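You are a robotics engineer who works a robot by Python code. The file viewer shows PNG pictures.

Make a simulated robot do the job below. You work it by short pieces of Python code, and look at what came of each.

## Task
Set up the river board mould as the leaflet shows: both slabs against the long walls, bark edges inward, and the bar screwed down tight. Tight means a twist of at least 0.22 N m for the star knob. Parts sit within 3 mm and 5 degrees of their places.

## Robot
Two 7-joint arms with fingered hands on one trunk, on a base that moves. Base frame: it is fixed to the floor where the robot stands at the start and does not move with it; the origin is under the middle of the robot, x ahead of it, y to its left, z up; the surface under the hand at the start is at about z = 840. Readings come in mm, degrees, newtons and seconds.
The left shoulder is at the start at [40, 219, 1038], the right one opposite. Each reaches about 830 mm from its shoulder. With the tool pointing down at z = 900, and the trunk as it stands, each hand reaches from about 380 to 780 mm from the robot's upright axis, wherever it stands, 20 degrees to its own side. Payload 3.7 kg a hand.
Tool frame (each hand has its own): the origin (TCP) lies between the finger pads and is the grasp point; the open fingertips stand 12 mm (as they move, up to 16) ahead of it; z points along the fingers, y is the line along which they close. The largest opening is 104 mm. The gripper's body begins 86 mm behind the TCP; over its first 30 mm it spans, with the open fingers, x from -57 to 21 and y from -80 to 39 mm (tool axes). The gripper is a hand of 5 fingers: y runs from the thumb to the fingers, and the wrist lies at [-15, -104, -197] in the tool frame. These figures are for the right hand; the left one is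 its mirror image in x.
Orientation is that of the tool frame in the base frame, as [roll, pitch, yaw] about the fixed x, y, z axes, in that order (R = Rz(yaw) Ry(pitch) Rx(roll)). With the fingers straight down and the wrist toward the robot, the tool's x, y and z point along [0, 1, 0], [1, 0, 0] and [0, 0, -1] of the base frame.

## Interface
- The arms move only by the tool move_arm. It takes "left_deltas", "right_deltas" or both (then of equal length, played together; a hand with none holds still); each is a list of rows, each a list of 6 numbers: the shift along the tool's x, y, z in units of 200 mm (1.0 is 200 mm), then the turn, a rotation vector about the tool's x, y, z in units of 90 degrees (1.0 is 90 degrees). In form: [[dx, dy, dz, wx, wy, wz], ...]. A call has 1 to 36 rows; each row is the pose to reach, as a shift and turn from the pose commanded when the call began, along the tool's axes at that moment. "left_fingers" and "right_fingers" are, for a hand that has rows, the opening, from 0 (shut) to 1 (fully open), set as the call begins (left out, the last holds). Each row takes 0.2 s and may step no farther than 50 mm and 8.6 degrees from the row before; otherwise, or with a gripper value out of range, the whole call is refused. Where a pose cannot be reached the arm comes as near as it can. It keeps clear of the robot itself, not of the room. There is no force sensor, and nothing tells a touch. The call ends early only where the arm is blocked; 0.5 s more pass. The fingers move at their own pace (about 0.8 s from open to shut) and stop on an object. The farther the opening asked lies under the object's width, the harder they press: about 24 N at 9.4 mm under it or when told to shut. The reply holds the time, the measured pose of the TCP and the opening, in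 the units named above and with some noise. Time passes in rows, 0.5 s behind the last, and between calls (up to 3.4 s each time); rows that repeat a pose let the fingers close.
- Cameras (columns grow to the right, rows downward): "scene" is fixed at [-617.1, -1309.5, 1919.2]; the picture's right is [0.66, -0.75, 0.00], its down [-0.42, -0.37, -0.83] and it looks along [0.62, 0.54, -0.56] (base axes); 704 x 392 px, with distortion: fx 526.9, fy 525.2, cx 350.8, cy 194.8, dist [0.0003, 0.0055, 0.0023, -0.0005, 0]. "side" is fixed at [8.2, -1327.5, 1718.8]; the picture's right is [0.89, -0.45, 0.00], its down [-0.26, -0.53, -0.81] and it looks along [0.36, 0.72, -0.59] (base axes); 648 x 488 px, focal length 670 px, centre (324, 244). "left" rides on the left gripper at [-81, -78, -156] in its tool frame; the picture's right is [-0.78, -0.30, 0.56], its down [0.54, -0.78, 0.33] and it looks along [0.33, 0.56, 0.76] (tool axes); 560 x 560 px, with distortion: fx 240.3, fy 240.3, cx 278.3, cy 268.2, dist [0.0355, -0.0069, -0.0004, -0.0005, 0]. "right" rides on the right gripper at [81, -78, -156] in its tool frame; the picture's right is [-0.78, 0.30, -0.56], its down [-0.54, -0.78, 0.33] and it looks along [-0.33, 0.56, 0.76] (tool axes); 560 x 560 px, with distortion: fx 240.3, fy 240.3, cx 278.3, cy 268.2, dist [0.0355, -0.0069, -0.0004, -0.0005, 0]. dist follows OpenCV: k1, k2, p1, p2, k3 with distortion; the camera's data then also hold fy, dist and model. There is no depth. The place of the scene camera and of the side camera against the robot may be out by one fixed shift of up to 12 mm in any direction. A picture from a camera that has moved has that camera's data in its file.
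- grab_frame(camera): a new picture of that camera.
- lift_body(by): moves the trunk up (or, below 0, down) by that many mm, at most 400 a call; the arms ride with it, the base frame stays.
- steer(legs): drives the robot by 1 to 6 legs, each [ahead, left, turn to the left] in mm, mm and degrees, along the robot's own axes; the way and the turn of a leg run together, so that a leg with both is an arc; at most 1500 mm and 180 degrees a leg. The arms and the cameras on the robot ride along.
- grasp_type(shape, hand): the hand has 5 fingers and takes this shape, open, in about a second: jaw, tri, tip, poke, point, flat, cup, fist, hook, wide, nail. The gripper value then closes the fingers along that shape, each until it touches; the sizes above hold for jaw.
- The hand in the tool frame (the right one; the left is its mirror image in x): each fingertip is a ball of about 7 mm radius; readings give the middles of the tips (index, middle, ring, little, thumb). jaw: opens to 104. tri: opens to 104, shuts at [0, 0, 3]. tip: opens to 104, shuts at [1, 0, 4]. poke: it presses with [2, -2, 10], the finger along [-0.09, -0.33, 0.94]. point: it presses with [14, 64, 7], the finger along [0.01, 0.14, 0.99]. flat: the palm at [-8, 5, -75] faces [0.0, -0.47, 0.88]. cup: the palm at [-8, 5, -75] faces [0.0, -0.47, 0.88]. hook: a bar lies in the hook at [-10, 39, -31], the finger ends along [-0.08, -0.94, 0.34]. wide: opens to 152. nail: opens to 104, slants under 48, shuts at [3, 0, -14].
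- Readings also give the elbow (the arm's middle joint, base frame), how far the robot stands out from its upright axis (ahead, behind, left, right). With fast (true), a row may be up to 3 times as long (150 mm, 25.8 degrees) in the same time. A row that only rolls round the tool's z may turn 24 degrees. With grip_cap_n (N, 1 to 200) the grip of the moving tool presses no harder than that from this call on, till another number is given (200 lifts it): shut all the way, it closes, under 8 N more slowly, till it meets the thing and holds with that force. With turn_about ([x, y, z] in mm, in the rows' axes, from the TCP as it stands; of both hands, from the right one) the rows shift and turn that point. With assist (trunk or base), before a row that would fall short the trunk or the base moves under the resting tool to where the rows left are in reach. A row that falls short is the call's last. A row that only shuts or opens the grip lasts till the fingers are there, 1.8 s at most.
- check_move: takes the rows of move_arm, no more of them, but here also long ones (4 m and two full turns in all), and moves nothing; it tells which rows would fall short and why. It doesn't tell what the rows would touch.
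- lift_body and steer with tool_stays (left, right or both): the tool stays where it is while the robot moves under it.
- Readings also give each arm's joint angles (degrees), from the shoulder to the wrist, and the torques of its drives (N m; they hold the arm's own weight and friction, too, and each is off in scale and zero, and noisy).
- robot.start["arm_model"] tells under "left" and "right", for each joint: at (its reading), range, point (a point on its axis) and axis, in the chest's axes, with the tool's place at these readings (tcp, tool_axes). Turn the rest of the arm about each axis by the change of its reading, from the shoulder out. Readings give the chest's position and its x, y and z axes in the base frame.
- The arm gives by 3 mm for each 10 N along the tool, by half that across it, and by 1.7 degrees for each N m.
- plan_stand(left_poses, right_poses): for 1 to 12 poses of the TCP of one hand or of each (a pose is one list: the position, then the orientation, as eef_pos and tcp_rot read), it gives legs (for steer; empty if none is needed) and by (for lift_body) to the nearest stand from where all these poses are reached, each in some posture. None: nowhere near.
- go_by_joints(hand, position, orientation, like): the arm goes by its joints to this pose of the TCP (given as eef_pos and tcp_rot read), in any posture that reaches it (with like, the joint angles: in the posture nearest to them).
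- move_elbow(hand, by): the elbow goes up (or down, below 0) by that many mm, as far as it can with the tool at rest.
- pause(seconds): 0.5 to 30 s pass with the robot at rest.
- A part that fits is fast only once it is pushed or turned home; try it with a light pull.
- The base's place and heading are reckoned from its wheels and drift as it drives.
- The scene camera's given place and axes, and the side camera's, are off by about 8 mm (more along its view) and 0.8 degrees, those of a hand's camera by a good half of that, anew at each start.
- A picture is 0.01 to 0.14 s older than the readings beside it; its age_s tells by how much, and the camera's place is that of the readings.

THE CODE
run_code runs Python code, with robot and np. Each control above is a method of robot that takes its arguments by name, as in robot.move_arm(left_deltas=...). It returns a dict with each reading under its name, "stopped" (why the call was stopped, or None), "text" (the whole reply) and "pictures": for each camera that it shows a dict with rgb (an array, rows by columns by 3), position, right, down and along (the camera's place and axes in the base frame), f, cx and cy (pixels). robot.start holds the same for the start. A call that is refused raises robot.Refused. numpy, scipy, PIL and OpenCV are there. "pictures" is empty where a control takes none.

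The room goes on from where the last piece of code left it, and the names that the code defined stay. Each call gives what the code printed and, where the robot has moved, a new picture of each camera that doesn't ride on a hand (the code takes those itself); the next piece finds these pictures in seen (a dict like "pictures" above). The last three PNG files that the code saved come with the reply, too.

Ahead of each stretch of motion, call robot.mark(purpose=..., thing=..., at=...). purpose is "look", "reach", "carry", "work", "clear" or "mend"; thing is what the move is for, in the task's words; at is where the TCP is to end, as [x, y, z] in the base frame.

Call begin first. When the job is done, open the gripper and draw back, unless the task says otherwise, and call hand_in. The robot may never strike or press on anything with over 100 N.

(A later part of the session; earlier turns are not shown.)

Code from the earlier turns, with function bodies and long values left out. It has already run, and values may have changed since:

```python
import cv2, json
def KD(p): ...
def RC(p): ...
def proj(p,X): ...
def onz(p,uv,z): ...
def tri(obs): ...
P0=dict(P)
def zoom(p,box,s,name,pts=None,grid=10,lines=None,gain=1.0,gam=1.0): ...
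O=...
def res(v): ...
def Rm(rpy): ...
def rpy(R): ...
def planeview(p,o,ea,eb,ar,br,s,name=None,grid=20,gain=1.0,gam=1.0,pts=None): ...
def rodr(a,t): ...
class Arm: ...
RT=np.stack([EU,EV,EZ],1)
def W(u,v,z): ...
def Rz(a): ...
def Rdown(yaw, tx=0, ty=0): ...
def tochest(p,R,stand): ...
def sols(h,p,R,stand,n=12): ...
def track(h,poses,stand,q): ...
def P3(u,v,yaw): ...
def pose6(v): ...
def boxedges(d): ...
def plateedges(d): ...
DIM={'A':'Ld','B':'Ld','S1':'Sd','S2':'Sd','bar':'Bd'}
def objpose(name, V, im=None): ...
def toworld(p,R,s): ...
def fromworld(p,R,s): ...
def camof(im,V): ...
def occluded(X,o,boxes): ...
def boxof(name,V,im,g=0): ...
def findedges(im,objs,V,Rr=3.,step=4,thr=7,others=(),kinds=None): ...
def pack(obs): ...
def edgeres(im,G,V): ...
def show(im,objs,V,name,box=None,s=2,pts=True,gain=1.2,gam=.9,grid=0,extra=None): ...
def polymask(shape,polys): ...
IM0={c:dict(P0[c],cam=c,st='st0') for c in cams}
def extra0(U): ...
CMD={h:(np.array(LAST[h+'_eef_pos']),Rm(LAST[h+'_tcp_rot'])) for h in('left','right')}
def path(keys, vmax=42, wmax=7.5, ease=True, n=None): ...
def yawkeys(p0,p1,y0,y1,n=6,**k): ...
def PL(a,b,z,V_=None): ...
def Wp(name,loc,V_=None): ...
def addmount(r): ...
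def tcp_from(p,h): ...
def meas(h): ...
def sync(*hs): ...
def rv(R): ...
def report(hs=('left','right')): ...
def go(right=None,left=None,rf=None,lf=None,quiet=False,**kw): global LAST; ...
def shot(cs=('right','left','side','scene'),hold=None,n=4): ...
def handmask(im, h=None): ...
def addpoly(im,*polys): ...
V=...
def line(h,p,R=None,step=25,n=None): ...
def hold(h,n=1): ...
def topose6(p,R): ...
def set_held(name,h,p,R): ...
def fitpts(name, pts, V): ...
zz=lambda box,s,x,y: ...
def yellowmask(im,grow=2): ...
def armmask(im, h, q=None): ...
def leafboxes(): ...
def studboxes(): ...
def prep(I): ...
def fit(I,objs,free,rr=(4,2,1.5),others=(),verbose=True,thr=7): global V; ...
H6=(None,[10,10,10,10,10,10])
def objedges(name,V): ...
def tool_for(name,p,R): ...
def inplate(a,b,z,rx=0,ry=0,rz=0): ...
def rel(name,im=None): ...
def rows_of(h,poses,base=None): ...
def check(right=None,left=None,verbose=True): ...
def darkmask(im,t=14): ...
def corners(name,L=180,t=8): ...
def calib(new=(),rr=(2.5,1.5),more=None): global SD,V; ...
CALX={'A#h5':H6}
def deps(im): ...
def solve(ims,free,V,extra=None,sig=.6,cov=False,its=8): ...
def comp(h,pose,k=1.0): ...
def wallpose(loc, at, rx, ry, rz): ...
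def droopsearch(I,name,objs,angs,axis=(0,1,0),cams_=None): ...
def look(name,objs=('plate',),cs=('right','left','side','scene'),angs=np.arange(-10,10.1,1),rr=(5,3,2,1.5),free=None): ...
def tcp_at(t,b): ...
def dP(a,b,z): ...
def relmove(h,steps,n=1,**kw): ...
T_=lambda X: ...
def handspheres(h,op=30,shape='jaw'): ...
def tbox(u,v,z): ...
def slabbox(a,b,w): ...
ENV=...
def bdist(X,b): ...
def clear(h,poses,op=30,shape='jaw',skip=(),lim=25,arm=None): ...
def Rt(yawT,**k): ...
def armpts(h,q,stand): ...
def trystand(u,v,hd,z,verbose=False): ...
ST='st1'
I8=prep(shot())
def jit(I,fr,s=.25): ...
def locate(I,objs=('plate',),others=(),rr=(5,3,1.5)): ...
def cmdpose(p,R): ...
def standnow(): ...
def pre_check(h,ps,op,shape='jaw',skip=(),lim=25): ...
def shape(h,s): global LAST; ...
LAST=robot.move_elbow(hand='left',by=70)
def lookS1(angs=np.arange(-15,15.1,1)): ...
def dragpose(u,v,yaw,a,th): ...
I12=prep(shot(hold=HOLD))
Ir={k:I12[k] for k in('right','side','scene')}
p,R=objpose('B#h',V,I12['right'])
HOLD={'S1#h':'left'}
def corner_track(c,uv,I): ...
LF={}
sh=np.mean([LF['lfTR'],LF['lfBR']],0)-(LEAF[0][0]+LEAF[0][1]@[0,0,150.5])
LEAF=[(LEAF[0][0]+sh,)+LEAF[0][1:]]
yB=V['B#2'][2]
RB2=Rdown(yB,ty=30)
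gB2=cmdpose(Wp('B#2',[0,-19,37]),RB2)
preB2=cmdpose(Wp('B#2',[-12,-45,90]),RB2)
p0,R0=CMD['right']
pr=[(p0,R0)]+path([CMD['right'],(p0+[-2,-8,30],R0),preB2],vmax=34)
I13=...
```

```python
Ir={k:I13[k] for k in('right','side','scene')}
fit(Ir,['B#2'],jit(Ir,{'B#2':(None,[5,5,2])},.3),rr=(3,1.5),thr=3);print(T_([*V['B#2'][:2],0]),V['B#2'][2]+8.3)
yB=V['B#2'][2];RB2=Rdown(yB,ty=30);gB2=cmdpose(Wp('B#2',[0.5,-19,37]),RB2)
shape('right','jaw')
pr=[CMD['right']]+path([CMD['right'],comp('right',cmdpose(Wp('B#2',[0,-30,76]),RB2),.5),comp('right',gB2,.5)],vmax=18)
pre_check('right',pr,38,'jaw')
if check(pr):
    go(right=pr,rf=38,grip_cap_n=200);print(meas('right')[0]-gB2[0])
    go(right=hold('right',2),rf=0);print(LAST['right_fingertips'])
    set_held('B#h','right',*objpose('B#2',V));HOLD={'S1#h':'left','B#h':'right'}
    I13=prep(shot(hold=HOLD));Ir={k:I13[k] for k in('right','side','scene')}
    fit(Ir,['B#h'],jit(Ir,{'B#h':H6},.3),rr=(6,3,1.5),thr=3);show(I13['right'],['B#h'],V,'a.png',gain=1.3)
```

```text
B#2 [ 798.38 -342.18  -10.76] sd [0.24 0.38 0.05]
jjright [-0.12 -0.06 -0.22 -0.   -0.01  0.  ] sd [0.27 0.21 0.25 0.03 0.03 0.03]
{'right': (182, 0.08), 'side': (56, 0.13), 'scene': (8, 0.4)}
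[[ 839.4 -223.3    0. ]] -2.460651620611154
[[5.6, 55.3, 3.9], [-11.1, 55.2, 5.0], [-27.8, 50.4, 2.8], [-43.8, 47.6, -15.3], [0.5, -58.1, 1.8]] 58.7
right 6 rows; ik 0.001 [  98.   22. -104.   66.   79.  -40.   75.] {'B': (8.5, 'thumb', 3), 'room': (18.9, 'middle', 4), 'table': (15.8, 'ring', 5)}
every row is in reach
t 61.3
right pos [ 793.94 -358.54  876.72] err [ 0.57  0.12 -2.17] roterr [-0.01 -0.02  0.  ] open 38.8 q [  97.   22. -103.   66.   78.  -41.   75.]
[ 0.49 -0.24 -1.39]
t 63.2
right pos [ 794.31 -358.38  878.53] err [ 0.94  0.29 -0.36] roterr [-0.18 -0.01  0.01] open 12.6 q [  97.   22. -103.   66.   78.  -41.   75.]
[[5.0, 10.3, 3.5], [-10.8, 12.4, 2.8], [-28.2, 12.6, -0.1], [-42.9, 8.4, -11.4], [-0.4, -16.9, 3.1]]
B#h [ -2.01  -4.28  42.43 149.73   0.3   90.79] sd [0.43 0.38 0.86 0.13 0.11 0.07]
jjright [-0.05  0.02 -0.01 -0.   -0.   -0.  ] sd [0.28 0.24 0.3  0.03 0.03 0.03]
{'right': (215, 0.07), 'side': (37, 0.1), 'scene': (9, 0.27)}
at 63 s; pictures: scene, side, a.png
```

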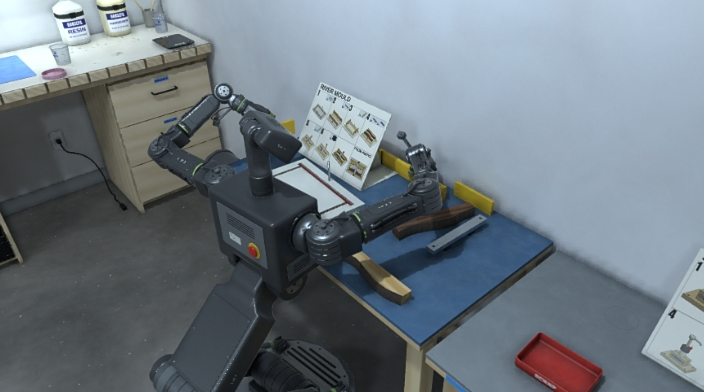

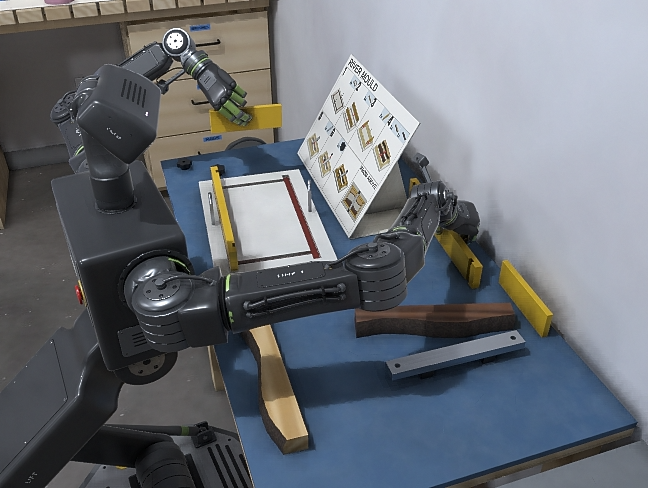

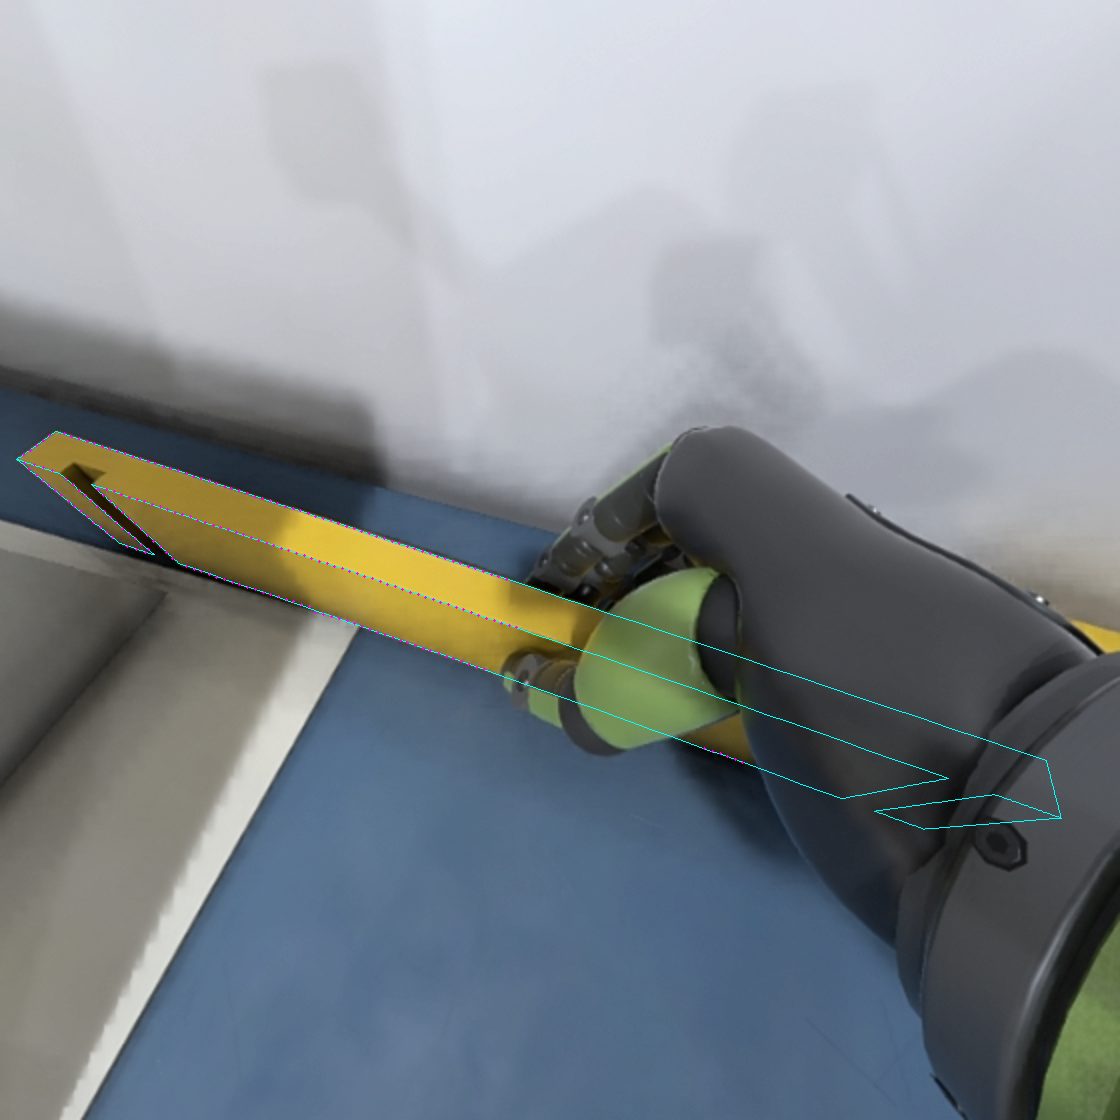

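```python
CALX.update({'st1':(None,[5,5,.5]),'A#p':(np.array([-88.2,0,-8.1,0,0,180.]),[.5,.5,.5,.05,1,.05])})
lookS1(np.arange(-4,4.1,1))
iL=I13['left'];iL['others']=['S1#h'];iL['hold']=dict(HOLD);i8l=I8['left'];i8r=I8['right'];i8r['others']=['A#p']
calib([(iL,['plate','A#p']),(i8l,['plate','A#p']),(i8r,['plate','bar'])],rr=(5,3,1.5))
show(iL,['plate','A#p','S1#h'],V,'b.png',(200,0,560,400),3)
def heldclear(name,h,ps,skip=(),lim=30,droop=(0,)):
    hp,hR=pose6(V[name]);d=V[DIM[name.split('#')[0]]];out={}
    L=np.array([[x,y,z] for x in(-d[0]/2,d[0]/2) for y in np.linspace(-d[1]/2,d[1]/2,25) for z in(0,d[2]/2,d[2])])
    for dr in droop:
        Lh=(L@hR.T+hp)@rodr(np.array([0,1.,0]),np.radians(dr)).T
        for i,(p,R) in enumerate(ps):
            p,R=toworld(p,R,V[ST]);Xs=p+Lh@R.T
            for k,b in ENV.items():
                if k in skip: continue
                m=bdist(Xs,b).min()
                if m<lim and(k not in out or m<out[k][0]): out[k]=(round(float(m),1),i,dr)
    print(name,out)
ENV.pop('B',None)
p0,R0=CMD['right']
pr=path([CMD['right'],(p0+W(6,-2,35),R0),(p0+W(4,-50,90),R0),(p0+W(-30,-150,115),R0)],vmax=36)
pre_check('right',pr,16);heldclear('B#h','right',pr[1:],droop=(0,-10))
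```

```text
d 0.0
S1#h [-20.54  -3.6   24.09 133.23  -0.33  87.49] sd [0.18 0.21 0.35 0.16 0.19 0.26]
{'left': (83, 0.11), 'side': (20, 0.17)}
c_side [ 0.25 -4.32  3.9   0.33  0.07  0.24] [1.28 1.35 1.27 0.05 0.05 0.04]
c_scene [ 1.87  0.73  3.07  0.34 -0.62  0.8 ] [3.39 3.22 2.91 0.1  0.11 0.07]
c_left [-0.05  5.61  1.03  0.18 -0.05 -0.13] [0.44 0.39 0.57 0.04 0.04 0.04]
c_right [ 4.85  1.84  7.33 -0.   -0.04  0.18] [0.45 0.3  0.46 0.03 0.04 0.04]
plate [ 458.91 -110.84  863.36    0.      0.    -13.05] [0.18 0.2  0.5  0.   0.   0.04]
pd [128.22 200.36  21.5   79.86  96.49 180.67 149.86 162.42   8.  ] [0.1  0.14 0.   0.08 0.11 0.29 0.12 0.14 0.  ]
zt [841.89] [0.57]
Ld [ 15.92 360.84  55.54] [0.05 0.44 0.21]
Sd [ 11.96 170.51  55.  ] [0.14 0.45 0.21]
Bd [ 32.01 256.42  15.7 ] [0.28 0.58 0.31]
barz [874.93] [0.57]
A [ 402.66 -536.89   -7.97] [0.31 0.33 0.05]
B [871.66 -81.88  -7.18] [0.87 1.39 0.4 ]
S1 [ 747.78 -376.88  -93.7 ] [0.5  0.34 0.1 ]
S2 [ 803.1  -607.98  -10.84] [0.52 0.5  0.17]
bar [ 595.87 -673.54  -99.16] [0.52 0.39 0.08]
A#h5 [ 16.83  -0.29  36.23 157.68   1.    94.27] [0.92 0.26 0.84 0.18 0.13 0.12]
st1 [ 2.2  -1.04 -0.07] [0.37 0.42 0.04]
A#p [-87.53   0.08  -7.62  -0.03   0.16 179.96] [0.22 0.25 0.3  0.04 0.21 0.03]
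j2 [-0.12  0.1  -0.29 -0.01  0.    0.  ] 
j3 [ 0.55 -0.37  0.53  0.03  0.06 -0.01] 
j4 [-0.42  0.61  0.26 -0.05 -0.02 -0.02] 
j5 [ 0.4   0.05 -0.17  0.01  0.03  0.01] 
j6 [-0.04  0.24 -0.21 -0.01 -0.    0.01] 
j7 [-0.31  0.13 -0.02 -0.01 -0.03  0.  ] 
j8 [-0.09 -0.35 -0.44  0.02 -0.03 -0.  ] 
j9 [ 0.04  0.1  -0.31 -0.04  0.01 -0.01] 
j10 [ 0.05 -0.26  0.75  0.04 -0.01  0.01] 
j11 [ 0.09 -0.36 -0.1   0.03  0.    0.03] 
[('side', 570, 0.08), ('scene', 176, 0.06), ('left', 399, 0.06), ('right', 312, 0.07), ('right', 345, 0.08), ('left', 273, 0.08), ('right', 288, 0.05), ('left', 175, 0.09), ('right', 357, 0.07), ('left', 349, 0.08), ('left', 343, 0.07), ('right', 189, 0.05)]
right 8 rows; ik 0.001 [108.  45. -97.  80.  91. -53.  59.] {'room': (17.2, 'middle', 1)}
B#h {'strut': (17.4, 0, -10), 'table': (16.0, 0, -10), 'lbase': (16.9, 0, -10)}
at 63 s; pictures: b.png
```

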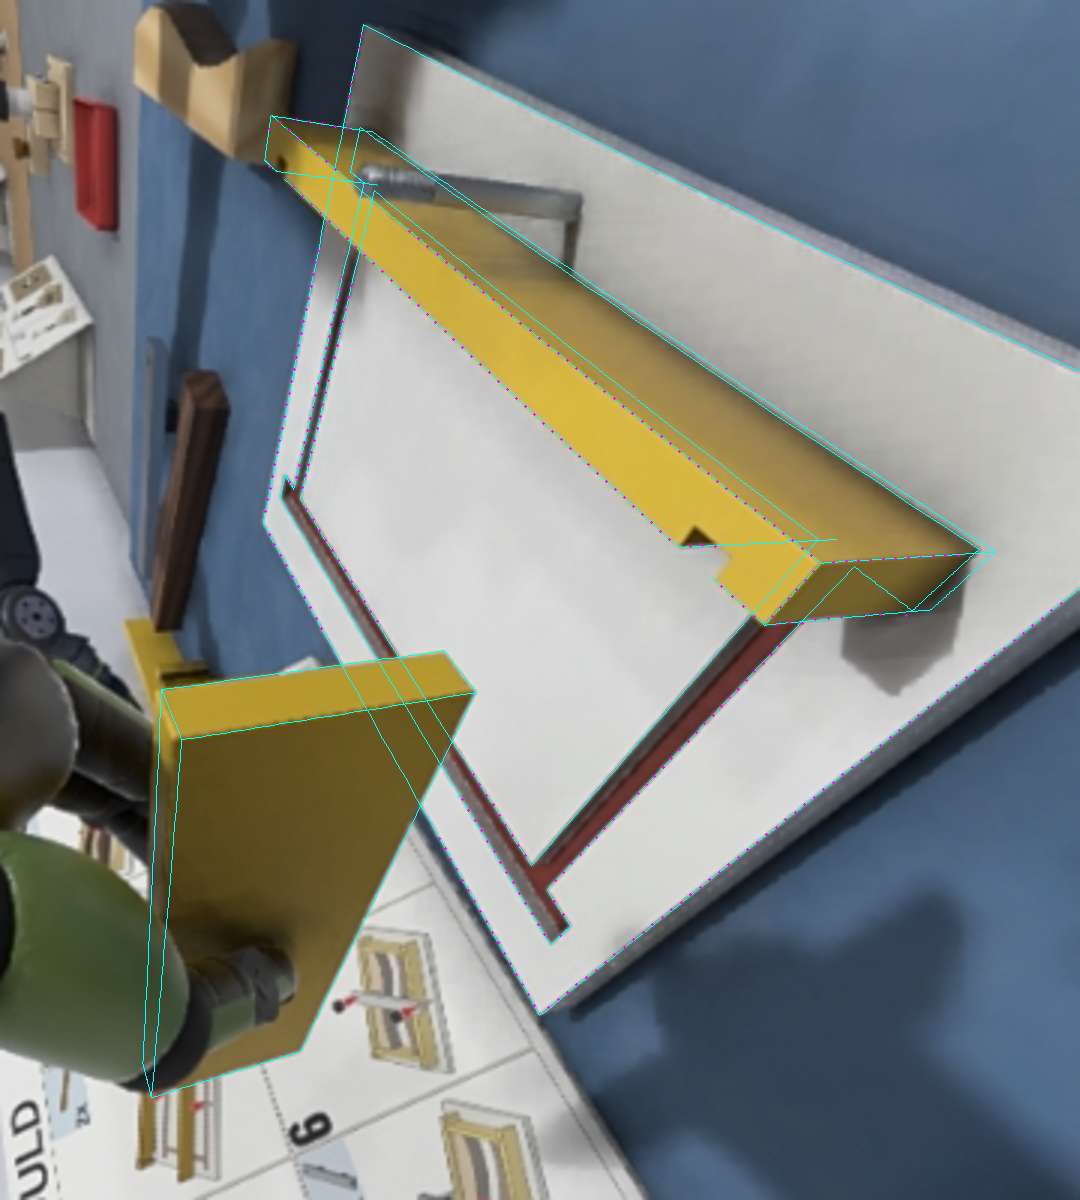

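```python
robot.mark(purpose='carry',thing='second long wall',at=list(cmdpose(PL(88.2,-19,29),np.eye(3))[0]))
def look(name,objs=('plate',),cs=('right','left','side','scene'),angs=np.arange(-10,10.1,1),rr=(5,3,2,1.5),free=None,others=(),yaws=None,thr=5):
    I=prep(shot(cs,hold=dict(HOLD)))
    for h in('left','right'):
        if h in I: darkmask(I[h],6)
    if angs is not None:
        h=HOLD[name];a=droopsearch(I,name,objs,angs,cams_=[h,'side'])
        if yaws is not None:
            b=droopsearch(I,name,objs,yaws,axis=pose6(V[name])[1][:,2],cams_=[h,'side']);a+=droopsearch(I,name,objs,np.arange(-4,4.1,.5),cams_=[h,'side']);print('yaw change',b)
        print('droop change',a)
    fr={name:H6};fr.update(free or {})
    fit(I,[name]+list(objs),jit(I,fr),rr=rr,others=others,thr=thr);return I
if check(pr):
    go(right=pr)
    I14=look('B#h',objs=(),cs=('right','side','scene'),angs=np.arange(-20,5,1.),yaws=np.arange(-10,10.1,1))
    show(I14['right'],['B#h'],V,'a.png',gain=1.3);print(LAST['right_fingertips'])
    p,R=objpose('B#h',V,I14['right']);print(T_(p),rpy(RT.T@R));print(T_([p+R@[0,y,0] for y in(-180,180)]))
```

```text
every row is in reach
t 65.3
right pos [ 743.81 -502.32  995.77] err [1.77 0.44 1.88] roterr [-0.14 -0.04 -0.05] open 9.4 q [110.  45. -98.  80.  92. -53.  59.]
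yaw change -1.0
droop change -2.5
B#h [ -0.21  -1.95  43.69 146.06   0.77  91.34] sd [0.4  0.39 0.86 0.14 0.12 0.09]
jjright [ 0.16 -0.08  0.06  0.    0.01 -0.01] sd [0.24 0.22 0.25 0.03 0.03 0.03]
{'right': (172, 0.12), 'side': (38, 0.25), 'scene': (16, 0.8)}
[[7.5, 9.7, 4.3], [-9.2, 10.1, 3.1], [-27.5, 10.3, -1.3], [-42.9, 8.4, -11.4], [1.5, -15.8, 3.7]]
[[ 809.5 -369.5  957.8]] [-3.88 -0.13 -4.09]
[[ 796.7 -548.7  970. ]
 [ 822.4 -190.4  945.7]]
at 65 s; pictures: scene, side, a.png
```

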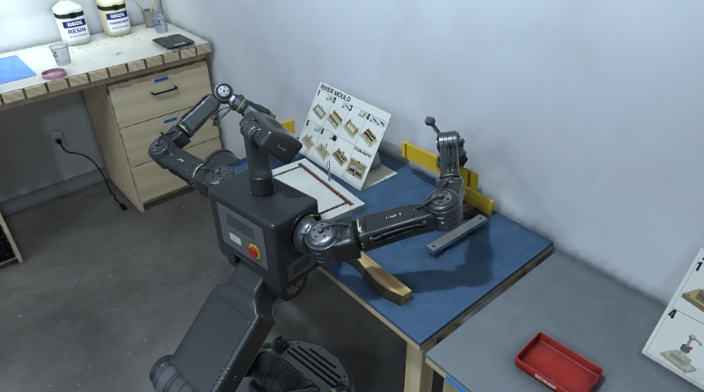

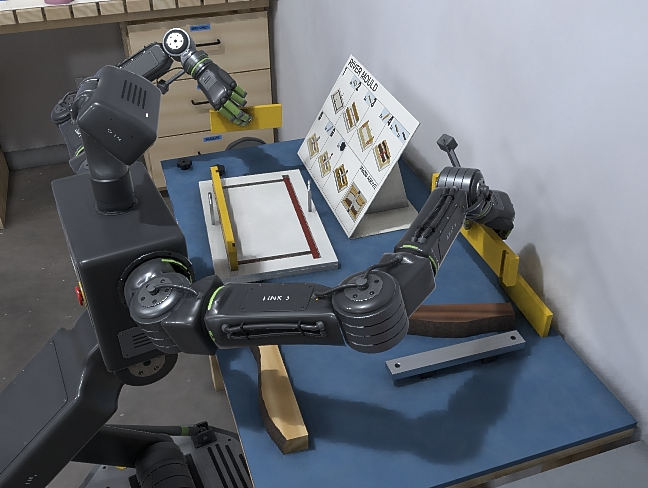

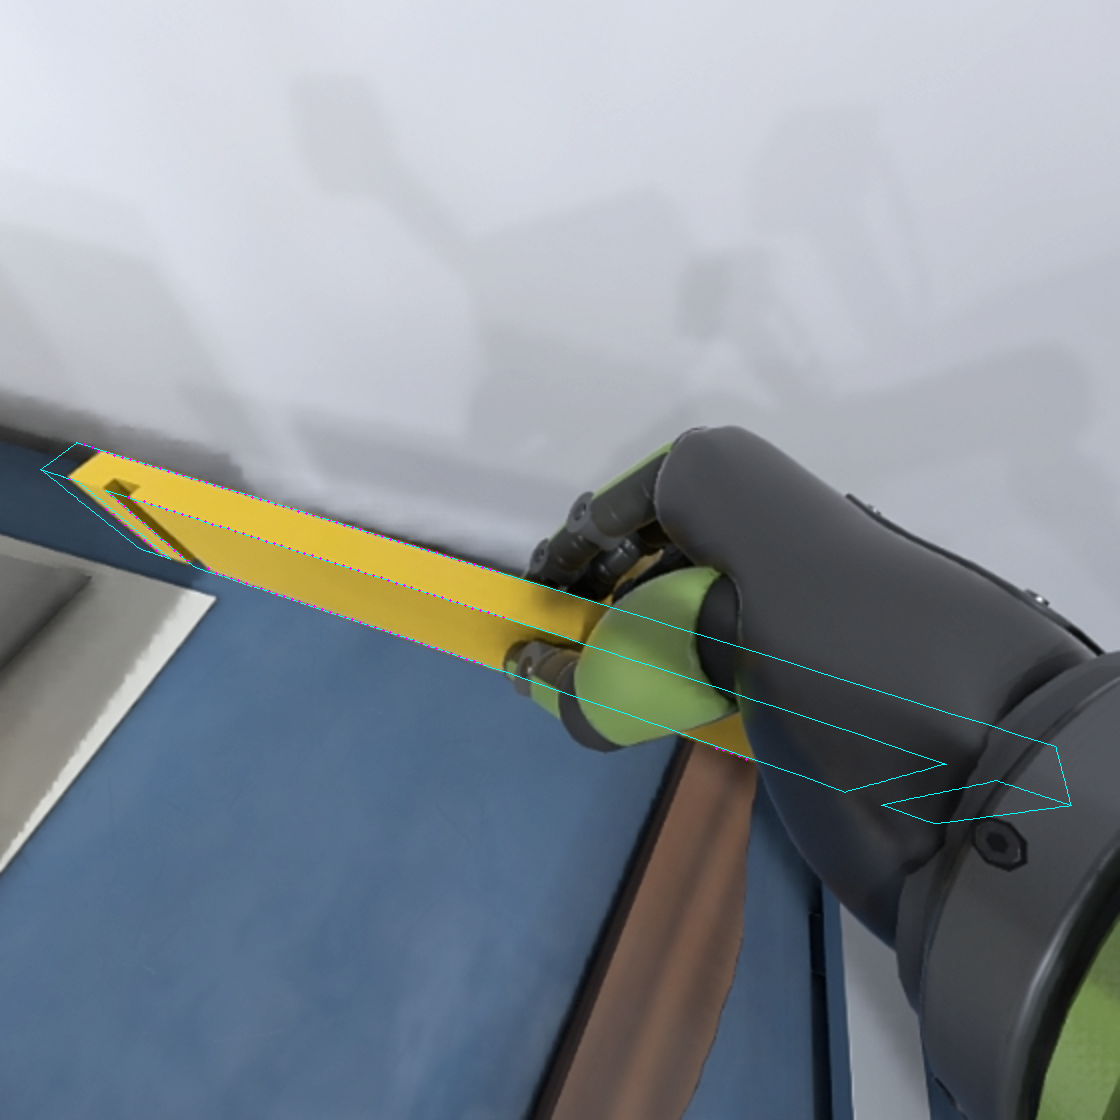

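```python
I14=prep(shot(('right','side','scene'),hold=dict(HOLD)))
zoom(I14['right'],(10,205,130,300),9,'a.png');zoom(I14['side'],(420,150,540,300),7,'b.png');zoom(I14['scene'],(390,125,490,215),9,'c.png')
```

```text
at 65 s; pictures: a.png, b.png, c.png
```

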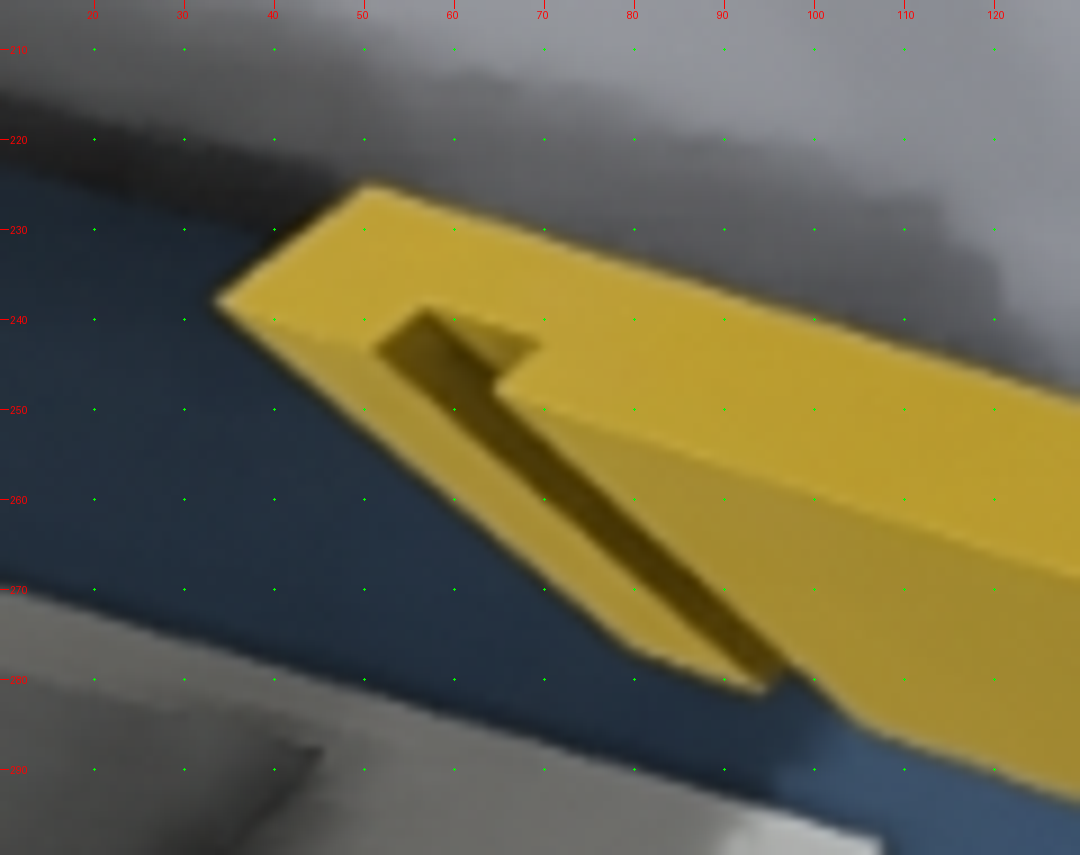

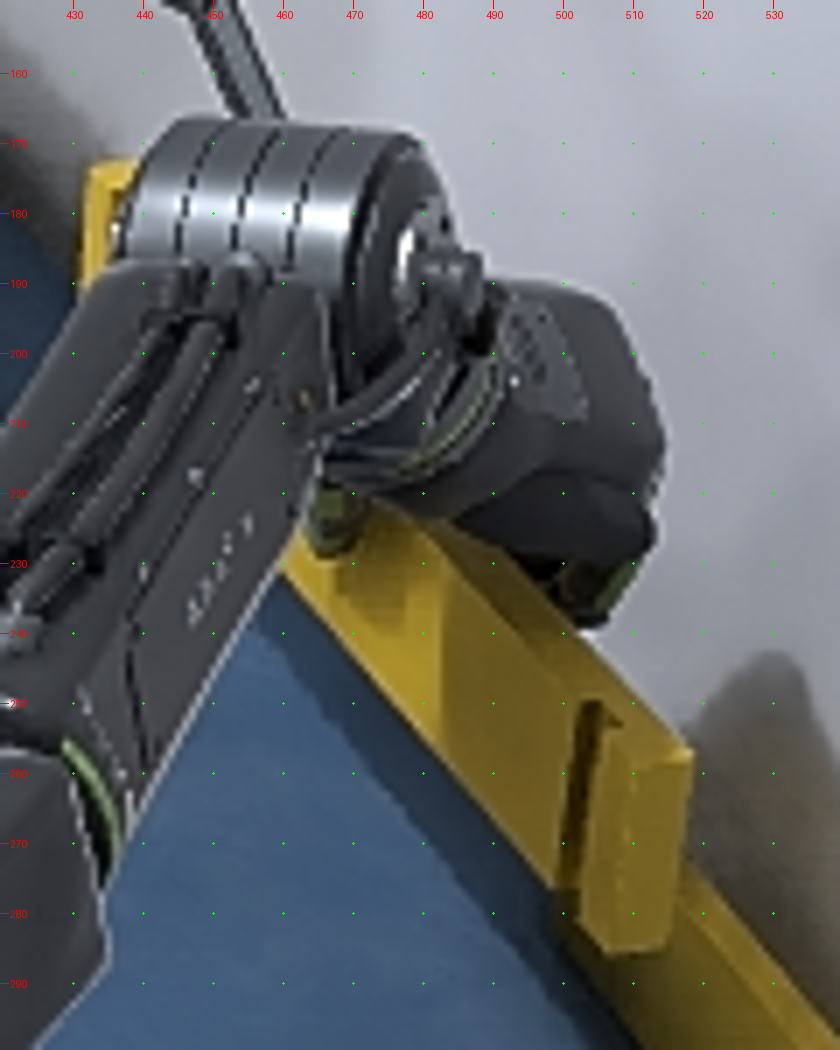

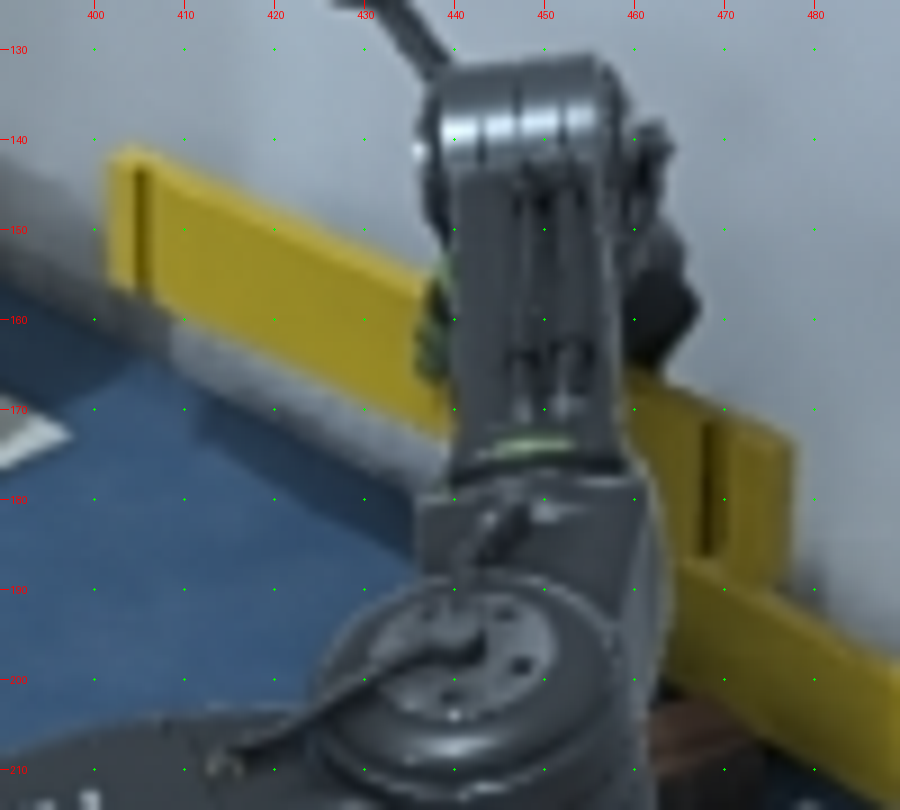

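```python
r_,s_,c_=I14['right'],I14['side'],I14['scene']
print(fitpts('B#h',[(r_,[-8,180,55],(33.2,238)),(r_,[8,180,55],(50.3,224.6)),(r_,[-8,180,0],(79.8,276.7)),(r_,[-8,150,55],(64.3,247.8)),(r_,[-8,150,0],(105,285)),(s_,[8,-180,55],(518.6,256.7)),(s_,[-8,-180,55],(510.5,258.8)),(s_,[-8,-180,0],(506.3,286)),(s_,[-8,180,55],(432,173.3)),(c_,[-8,180,55],(401.3,142.3))],V))
fit(I14,['B#h'],jit(I14,{'B#h':H6}),rr=(2,1.5),thr=5)
p,R=objpose('B#h',V,I14['right']);print(T_(p),rpy(RT.T@R));print(T_([p+R@[0,y,0] for y in(-180,180)]))
def silscore(I,name,cs):
    s=0;d=V[DIM[name.split('#')[0]]];ys=np.linspace(-d[1]/2,d[1]/2,9)
    L=np.array([[x,y,z] for y in ys for x in(-d[0]/2,d[0]/2) for z in(0,d[2])])
    for cn in cs:
        im=I[cn];q=camof(im,V);pp,RRo=objpose(name,V,im);m=np.zeros(im['rgb'].shape[:2],np.uint8)
        Xc=L@RRo.T+pp;cc=(Xc-q['position'])@RC(q).T;bad=(cc[:,2]<15)|(np.hypot(cc[:,0],cc[:,1])>1.9*cc[:,2]);uv=(proj(q,Xc)*16).clip(-1e5,1e5).round().astype(np.int32)
        for i in range(8):
            if not bad[4*i:4*i+8].any(): cv2.fillConvexPoly(m,cv2.convexHull(uv[4*i:4*i+8]),1,shift=4)
        if 'ys' not in im: im['ys']=(2*yellowmask(im,0).astype(np.int32)-1)*(im['mask']==0)
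        s+=im['ys'][m>0].sum()*(1 if cn in('left','right') else 3)
    return s
def posesearch(I,name,cs,r1=10,r2=7,st=1.):
    base=V[name].copy();p,R=pose6(base);c=np.array([0,0,3.]);best=(-1e18,)
    def tryit(a,b):
        Ra=rodr(R[:,0],np.radians(a))@rodr(R[:,2],np.radians(b));V[name]=topose6(c+Ra@(p-c),Ra@R);return silscore(I,name,cs),a,b,V[name].copy()
    best=max((tryit(a,b) for a in np.arange(-r1,r1+.01,st) for b in np.arange(-r2,r2+.01,st)),key=lambda x:x[0])
    V[name]=best[3];return best[1:3]
def look(name,objs=('plate',),cs=('right','left','side','scene'),r1=6,r2=4,rr=(5,3,2,1.5),free=None,others=(),thr=5,st=1.):
    I=prep(shot(cs,hold=dict(HOLD)))
    for h in('left','right'):
        if h in I: darkmask(I[h],6)
    if r1: print('search',posesearch(I,name,[c for c in(HOLD[name],'side') if c in I],r1,r2,st))
    fr={name:H6};fr.update(free or {})
    fit(I,[name]+list(objs),jit(I,fr),rr=rr,others=others,thr=thr);return I
hov=tool_for('B#h',*wallpose([0,180,0],[86,150,32],-9,0,0))
print(T_(hov[0]),rpy(hov[1]))
p0,R0=CMD['right']
pr=path([CMD['right'],(p0+W(-130,-12,5),R0),cmdpose(W(570,-330,985),hov[1]),cmdpose(W(535,-200,968),hov[1]),hov],vmax=42)
pre_check('right',pr,16);heldclear('B#h','right',pr,droop=(0,-7))
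check(pr+[tool_for('B#h',*wallpose([0,0,0],[88.2,0,-8],0,0,0))])
```

```text
[ 0.14  0.06  0.52  0.28  0.1  -0.17 -0.85 -0.09  0.05  0.1   0.31  0.66 -0.26 -0.11  0.18 -0.39  0.23 -0.07 -0.1  -0.56]
B#h [ -5.41  -2.84  40.08 144.46   1.03  92.17] sd [0.35 0.38 0.79 0.11 0.1  0.08]
jjright [-0.1   0.16 -0.02 -0.01 -0.    0.01] sd [0.24 0.22 0.25 0.03 0.03 0.03]
{'right': (189, 0.07), 'side': (37, 0.1), 'scene': (16, 0.18)}
[[ 808.3 -375.8  958.4]] [-5.49  0.06 -4.94]
[[ 792.9 -554.3  975.6]
 [ 823.8 -197.3  941.2]]
[[553.5 -90.1 961.8]] [179.95 -26.56  79.44]
right 14 rows; ik 0.0 [118.   5. -98. 105.  70. -72. 128.] {}
B#h {'studF': (10.9, 8, -7), 'plate': (10.0, 13, -7)}
every row is in reach
at 65 s; pictures: scene, side
```

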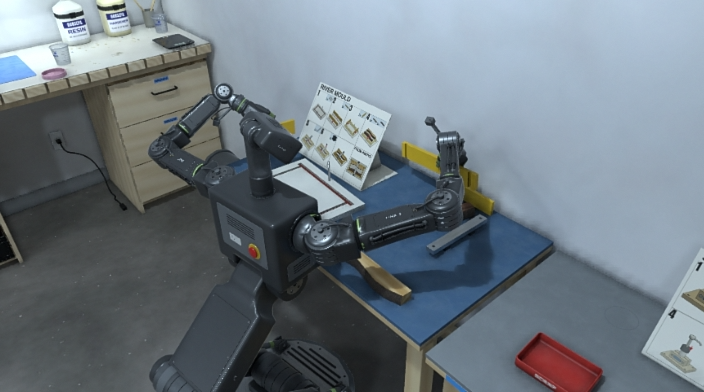

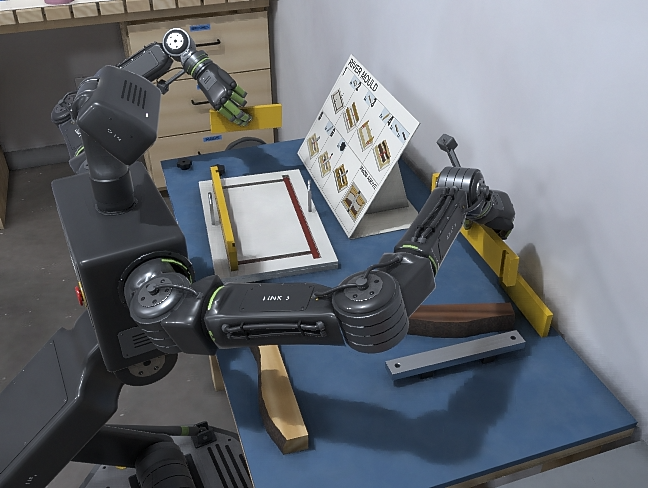

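```python
go(right=pr)
I15=look('B#h',others=['A#p','S1#h'],r1=12,r2=6);corners('B#h')
show(I15['right'],['B#h','plate'],V,'a.png');show(I15['left'],['B#h','plate'],V,'b.png',(220,60,460,360),4)
```

```text
t 68.6
right pos [ 535.33 -168.21  960.24] err [ 0.59  0.85 -1.55] roterr [-0.14  0.22  0.09] open 8.9 q [117.   5. -97. 105.  70. -72. 128.]
search (np.float64(-1.0), np.float64(1.0))
B#h [ -3.54  -1.92  39.5  145.42   3.98  88.55] sd [0.2  0.15 0.26 0.1  0.09 0.07]
jjleft [ 0.1   0.25 -0.13 -0.04  0.02 -0.02] sd [0.17 0.15 0.18 0.02 0.02 0.02]
jjright [-0.05 -0.35 -1.25 -0.01 -0.04  0.02] sd [0.14 0.13 0.11 0.03 0.02 0.02]
{'right': (390, 0.09), 'left': (261, 0.09), 'side': (41, 0.1), 'scene': (37, 0.07)}
in plate [ 87.09 -25.5   59.93] [-8.13 -4.07  2.01]
 end 180 [ 74.66 152.37  33.97] [ 90.61 152.93  35.11]
 end -180 [  83.57 -203.92   84.76] [  99.52 -203.36   85.89]
at 69 s; pictures: scene, side, a.png, b.png
```

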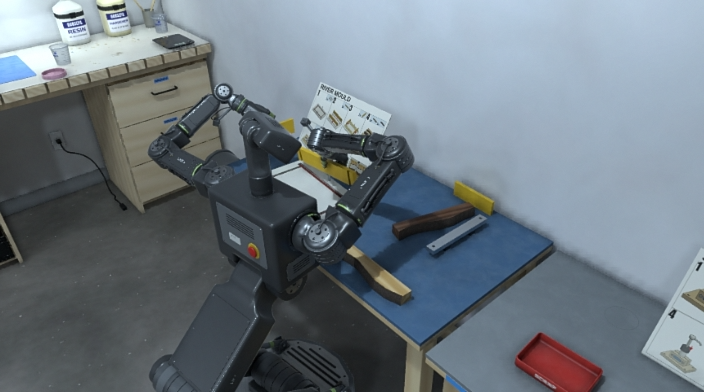

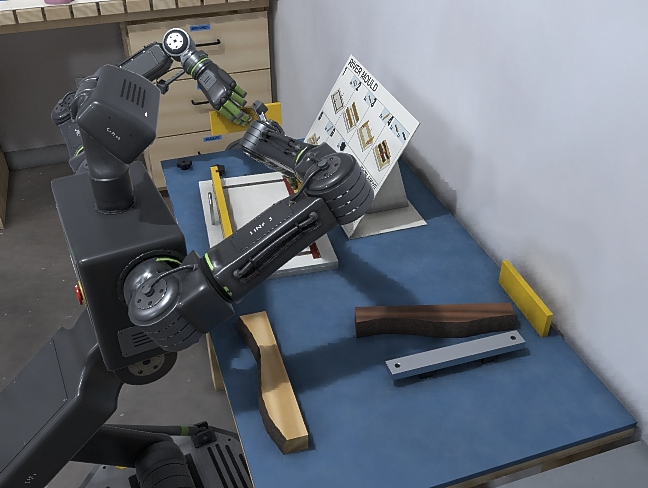

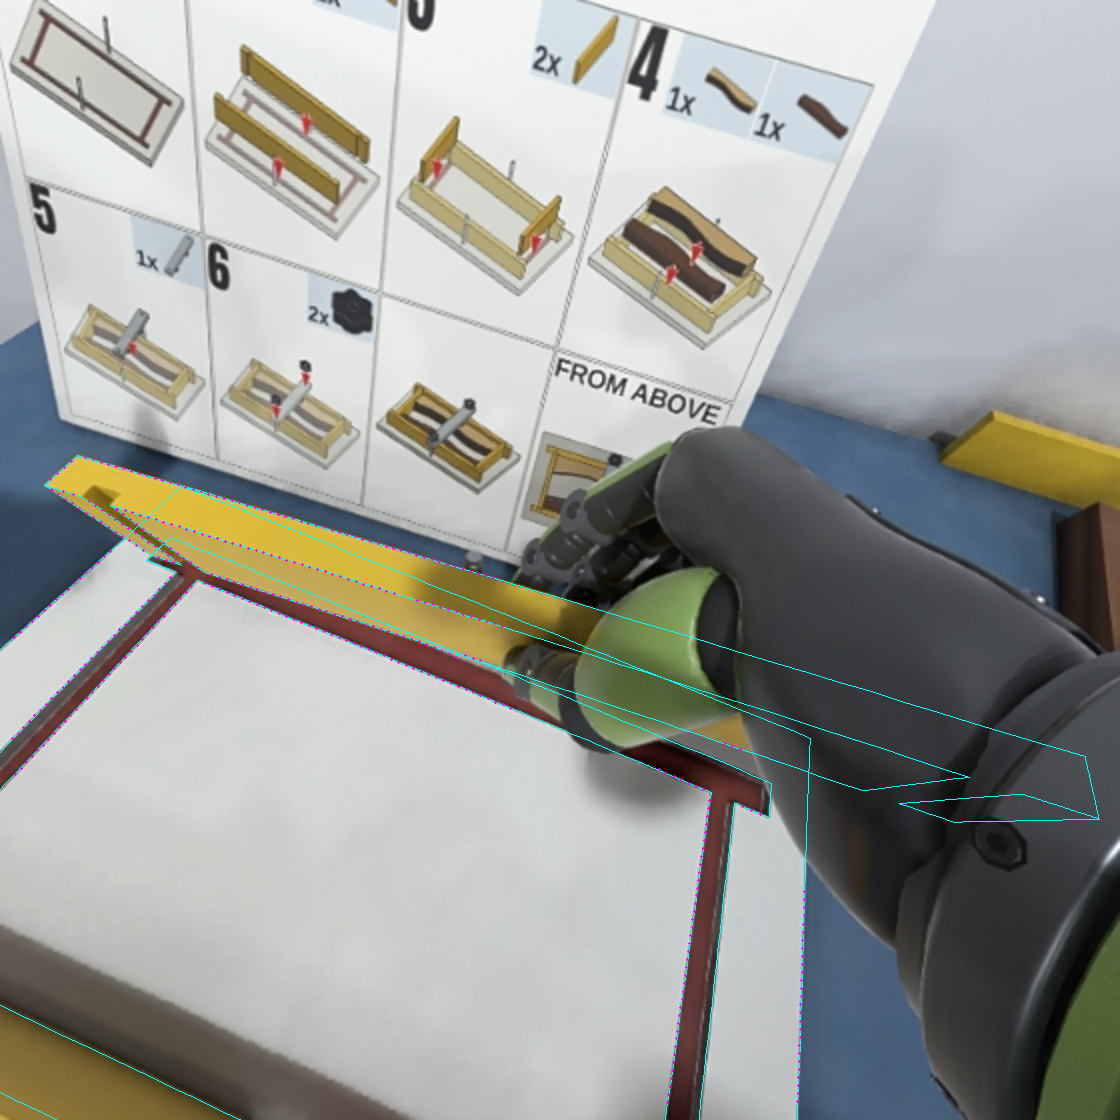

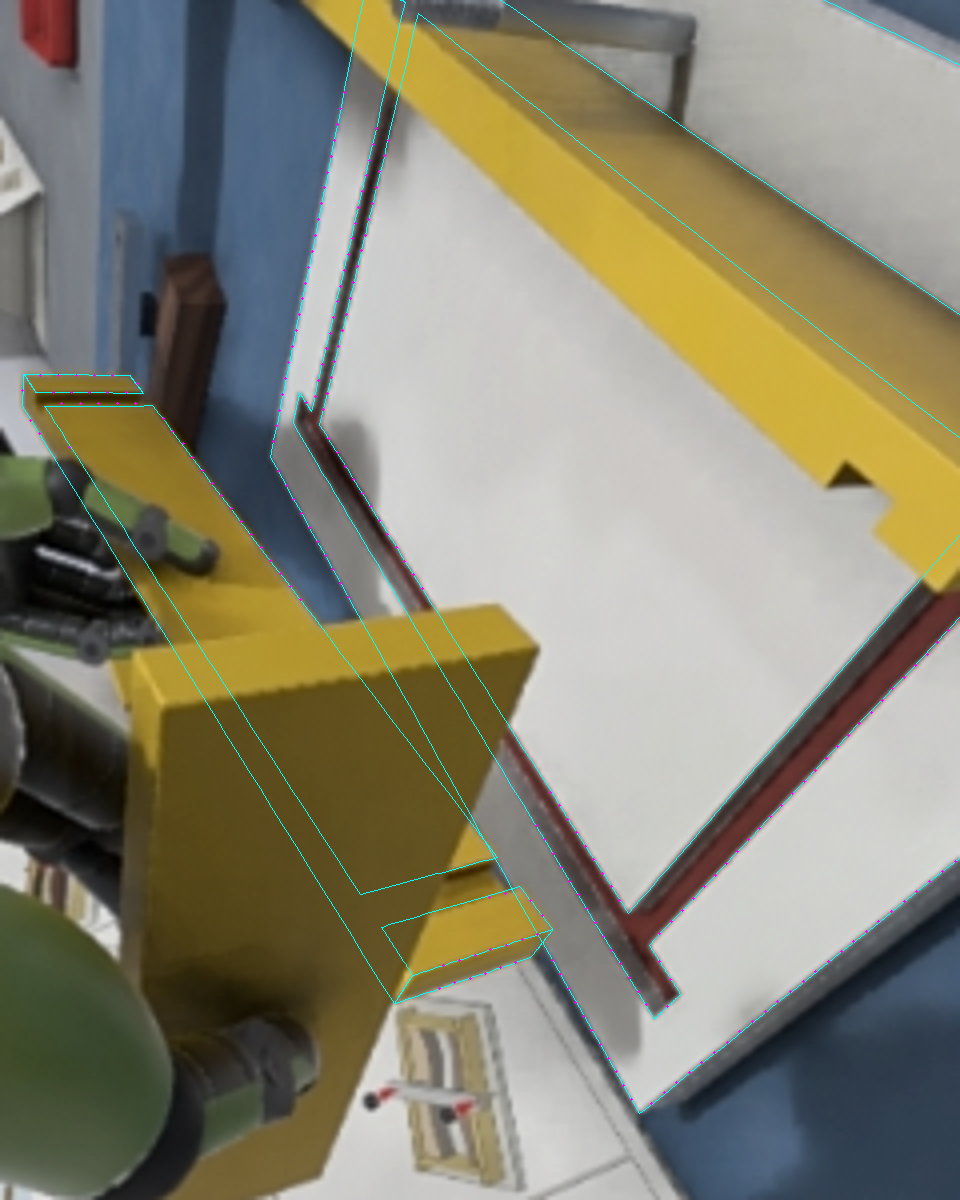

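```python
t1=comp('right',tool_for('B#h',*wallpose([0,180,0],[88.8,170,10],-8,-2,0)),.7)
t2=comp('right',tool_for('B#h',*wallpose([0,180,0],[88.8,171,-2],-8,-2,0)),.7)
pr=path([CMD['right'],t1],vmax=12,wmax=2,ease=False)+path([t1,t2],vmax=4.5,ease=False)
pre_check('right',pr,14)
go(right=pr,grip_cap_n=16)
I15=look('B#h',others=['A#p','S1#h'],r1=5,r2=4);corners('B#h');print(LAST['right_fingertips'])
show(I15['right'],['B#h','plate'],V,'a.png',(0,180,200,330),6);zoom(I15['left'],(300,240,420,350),8,'b.png',grid=0)
```

```text
right 6 rows; ik 0.001 [ 113.    1. -100.  102.   67.  -71.  131.] {'studF': (3.6, 'index', 5)}
t 70.1
right pos [ 541.22 -151.44  924.87] err [0.62 0.11 0.58] roterr [-0.12 -0.05  0.27] open 9.7 q [ 113.    1. -100.  102.   67.  -72.  131.]
search (np.float64(1.0), np.float64(-4.0))
B#h [ -5.23  -2.58  40.83 146.57   0.79  94.72] sd [0.18 0.14 0.22 0.08 0.09 0.07]
jjleft [ 0.01  0.2  -0.08 -0.04  0.01 -0.02] sd [0.17 0.15 0.18 0.02 0.02 0.02]
jjright [-0.21 -0.27  0.04  0.02 -0.01  0.03] sd [0.14 0.12 0.09 0.03 0.02 0.03]
{'right': (378, 0.13), 'left': (248, 0.1), 'side': (35, 0.1), 'scene': (28, 0.1)}
in plate [87.65 -8.55 22.78] [-7.06  3.35 -3.91]
 end 180 [ 90.57 170.3    1.14] [106.5  169.21   0.21]
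 end -180 [  68.79 -186.31   45.34] [  84.73 -187.4    44.41]
[[5.2, 11.4, 4.1], [-10.9, 10.7, 2.5], [-28.1, 8.7, 0.2], [-41.9, 8.8, -13.1], [-0.1, -14.9, 2.9]]
at 70 s; pictures: scene, side, a.png, b.png
```

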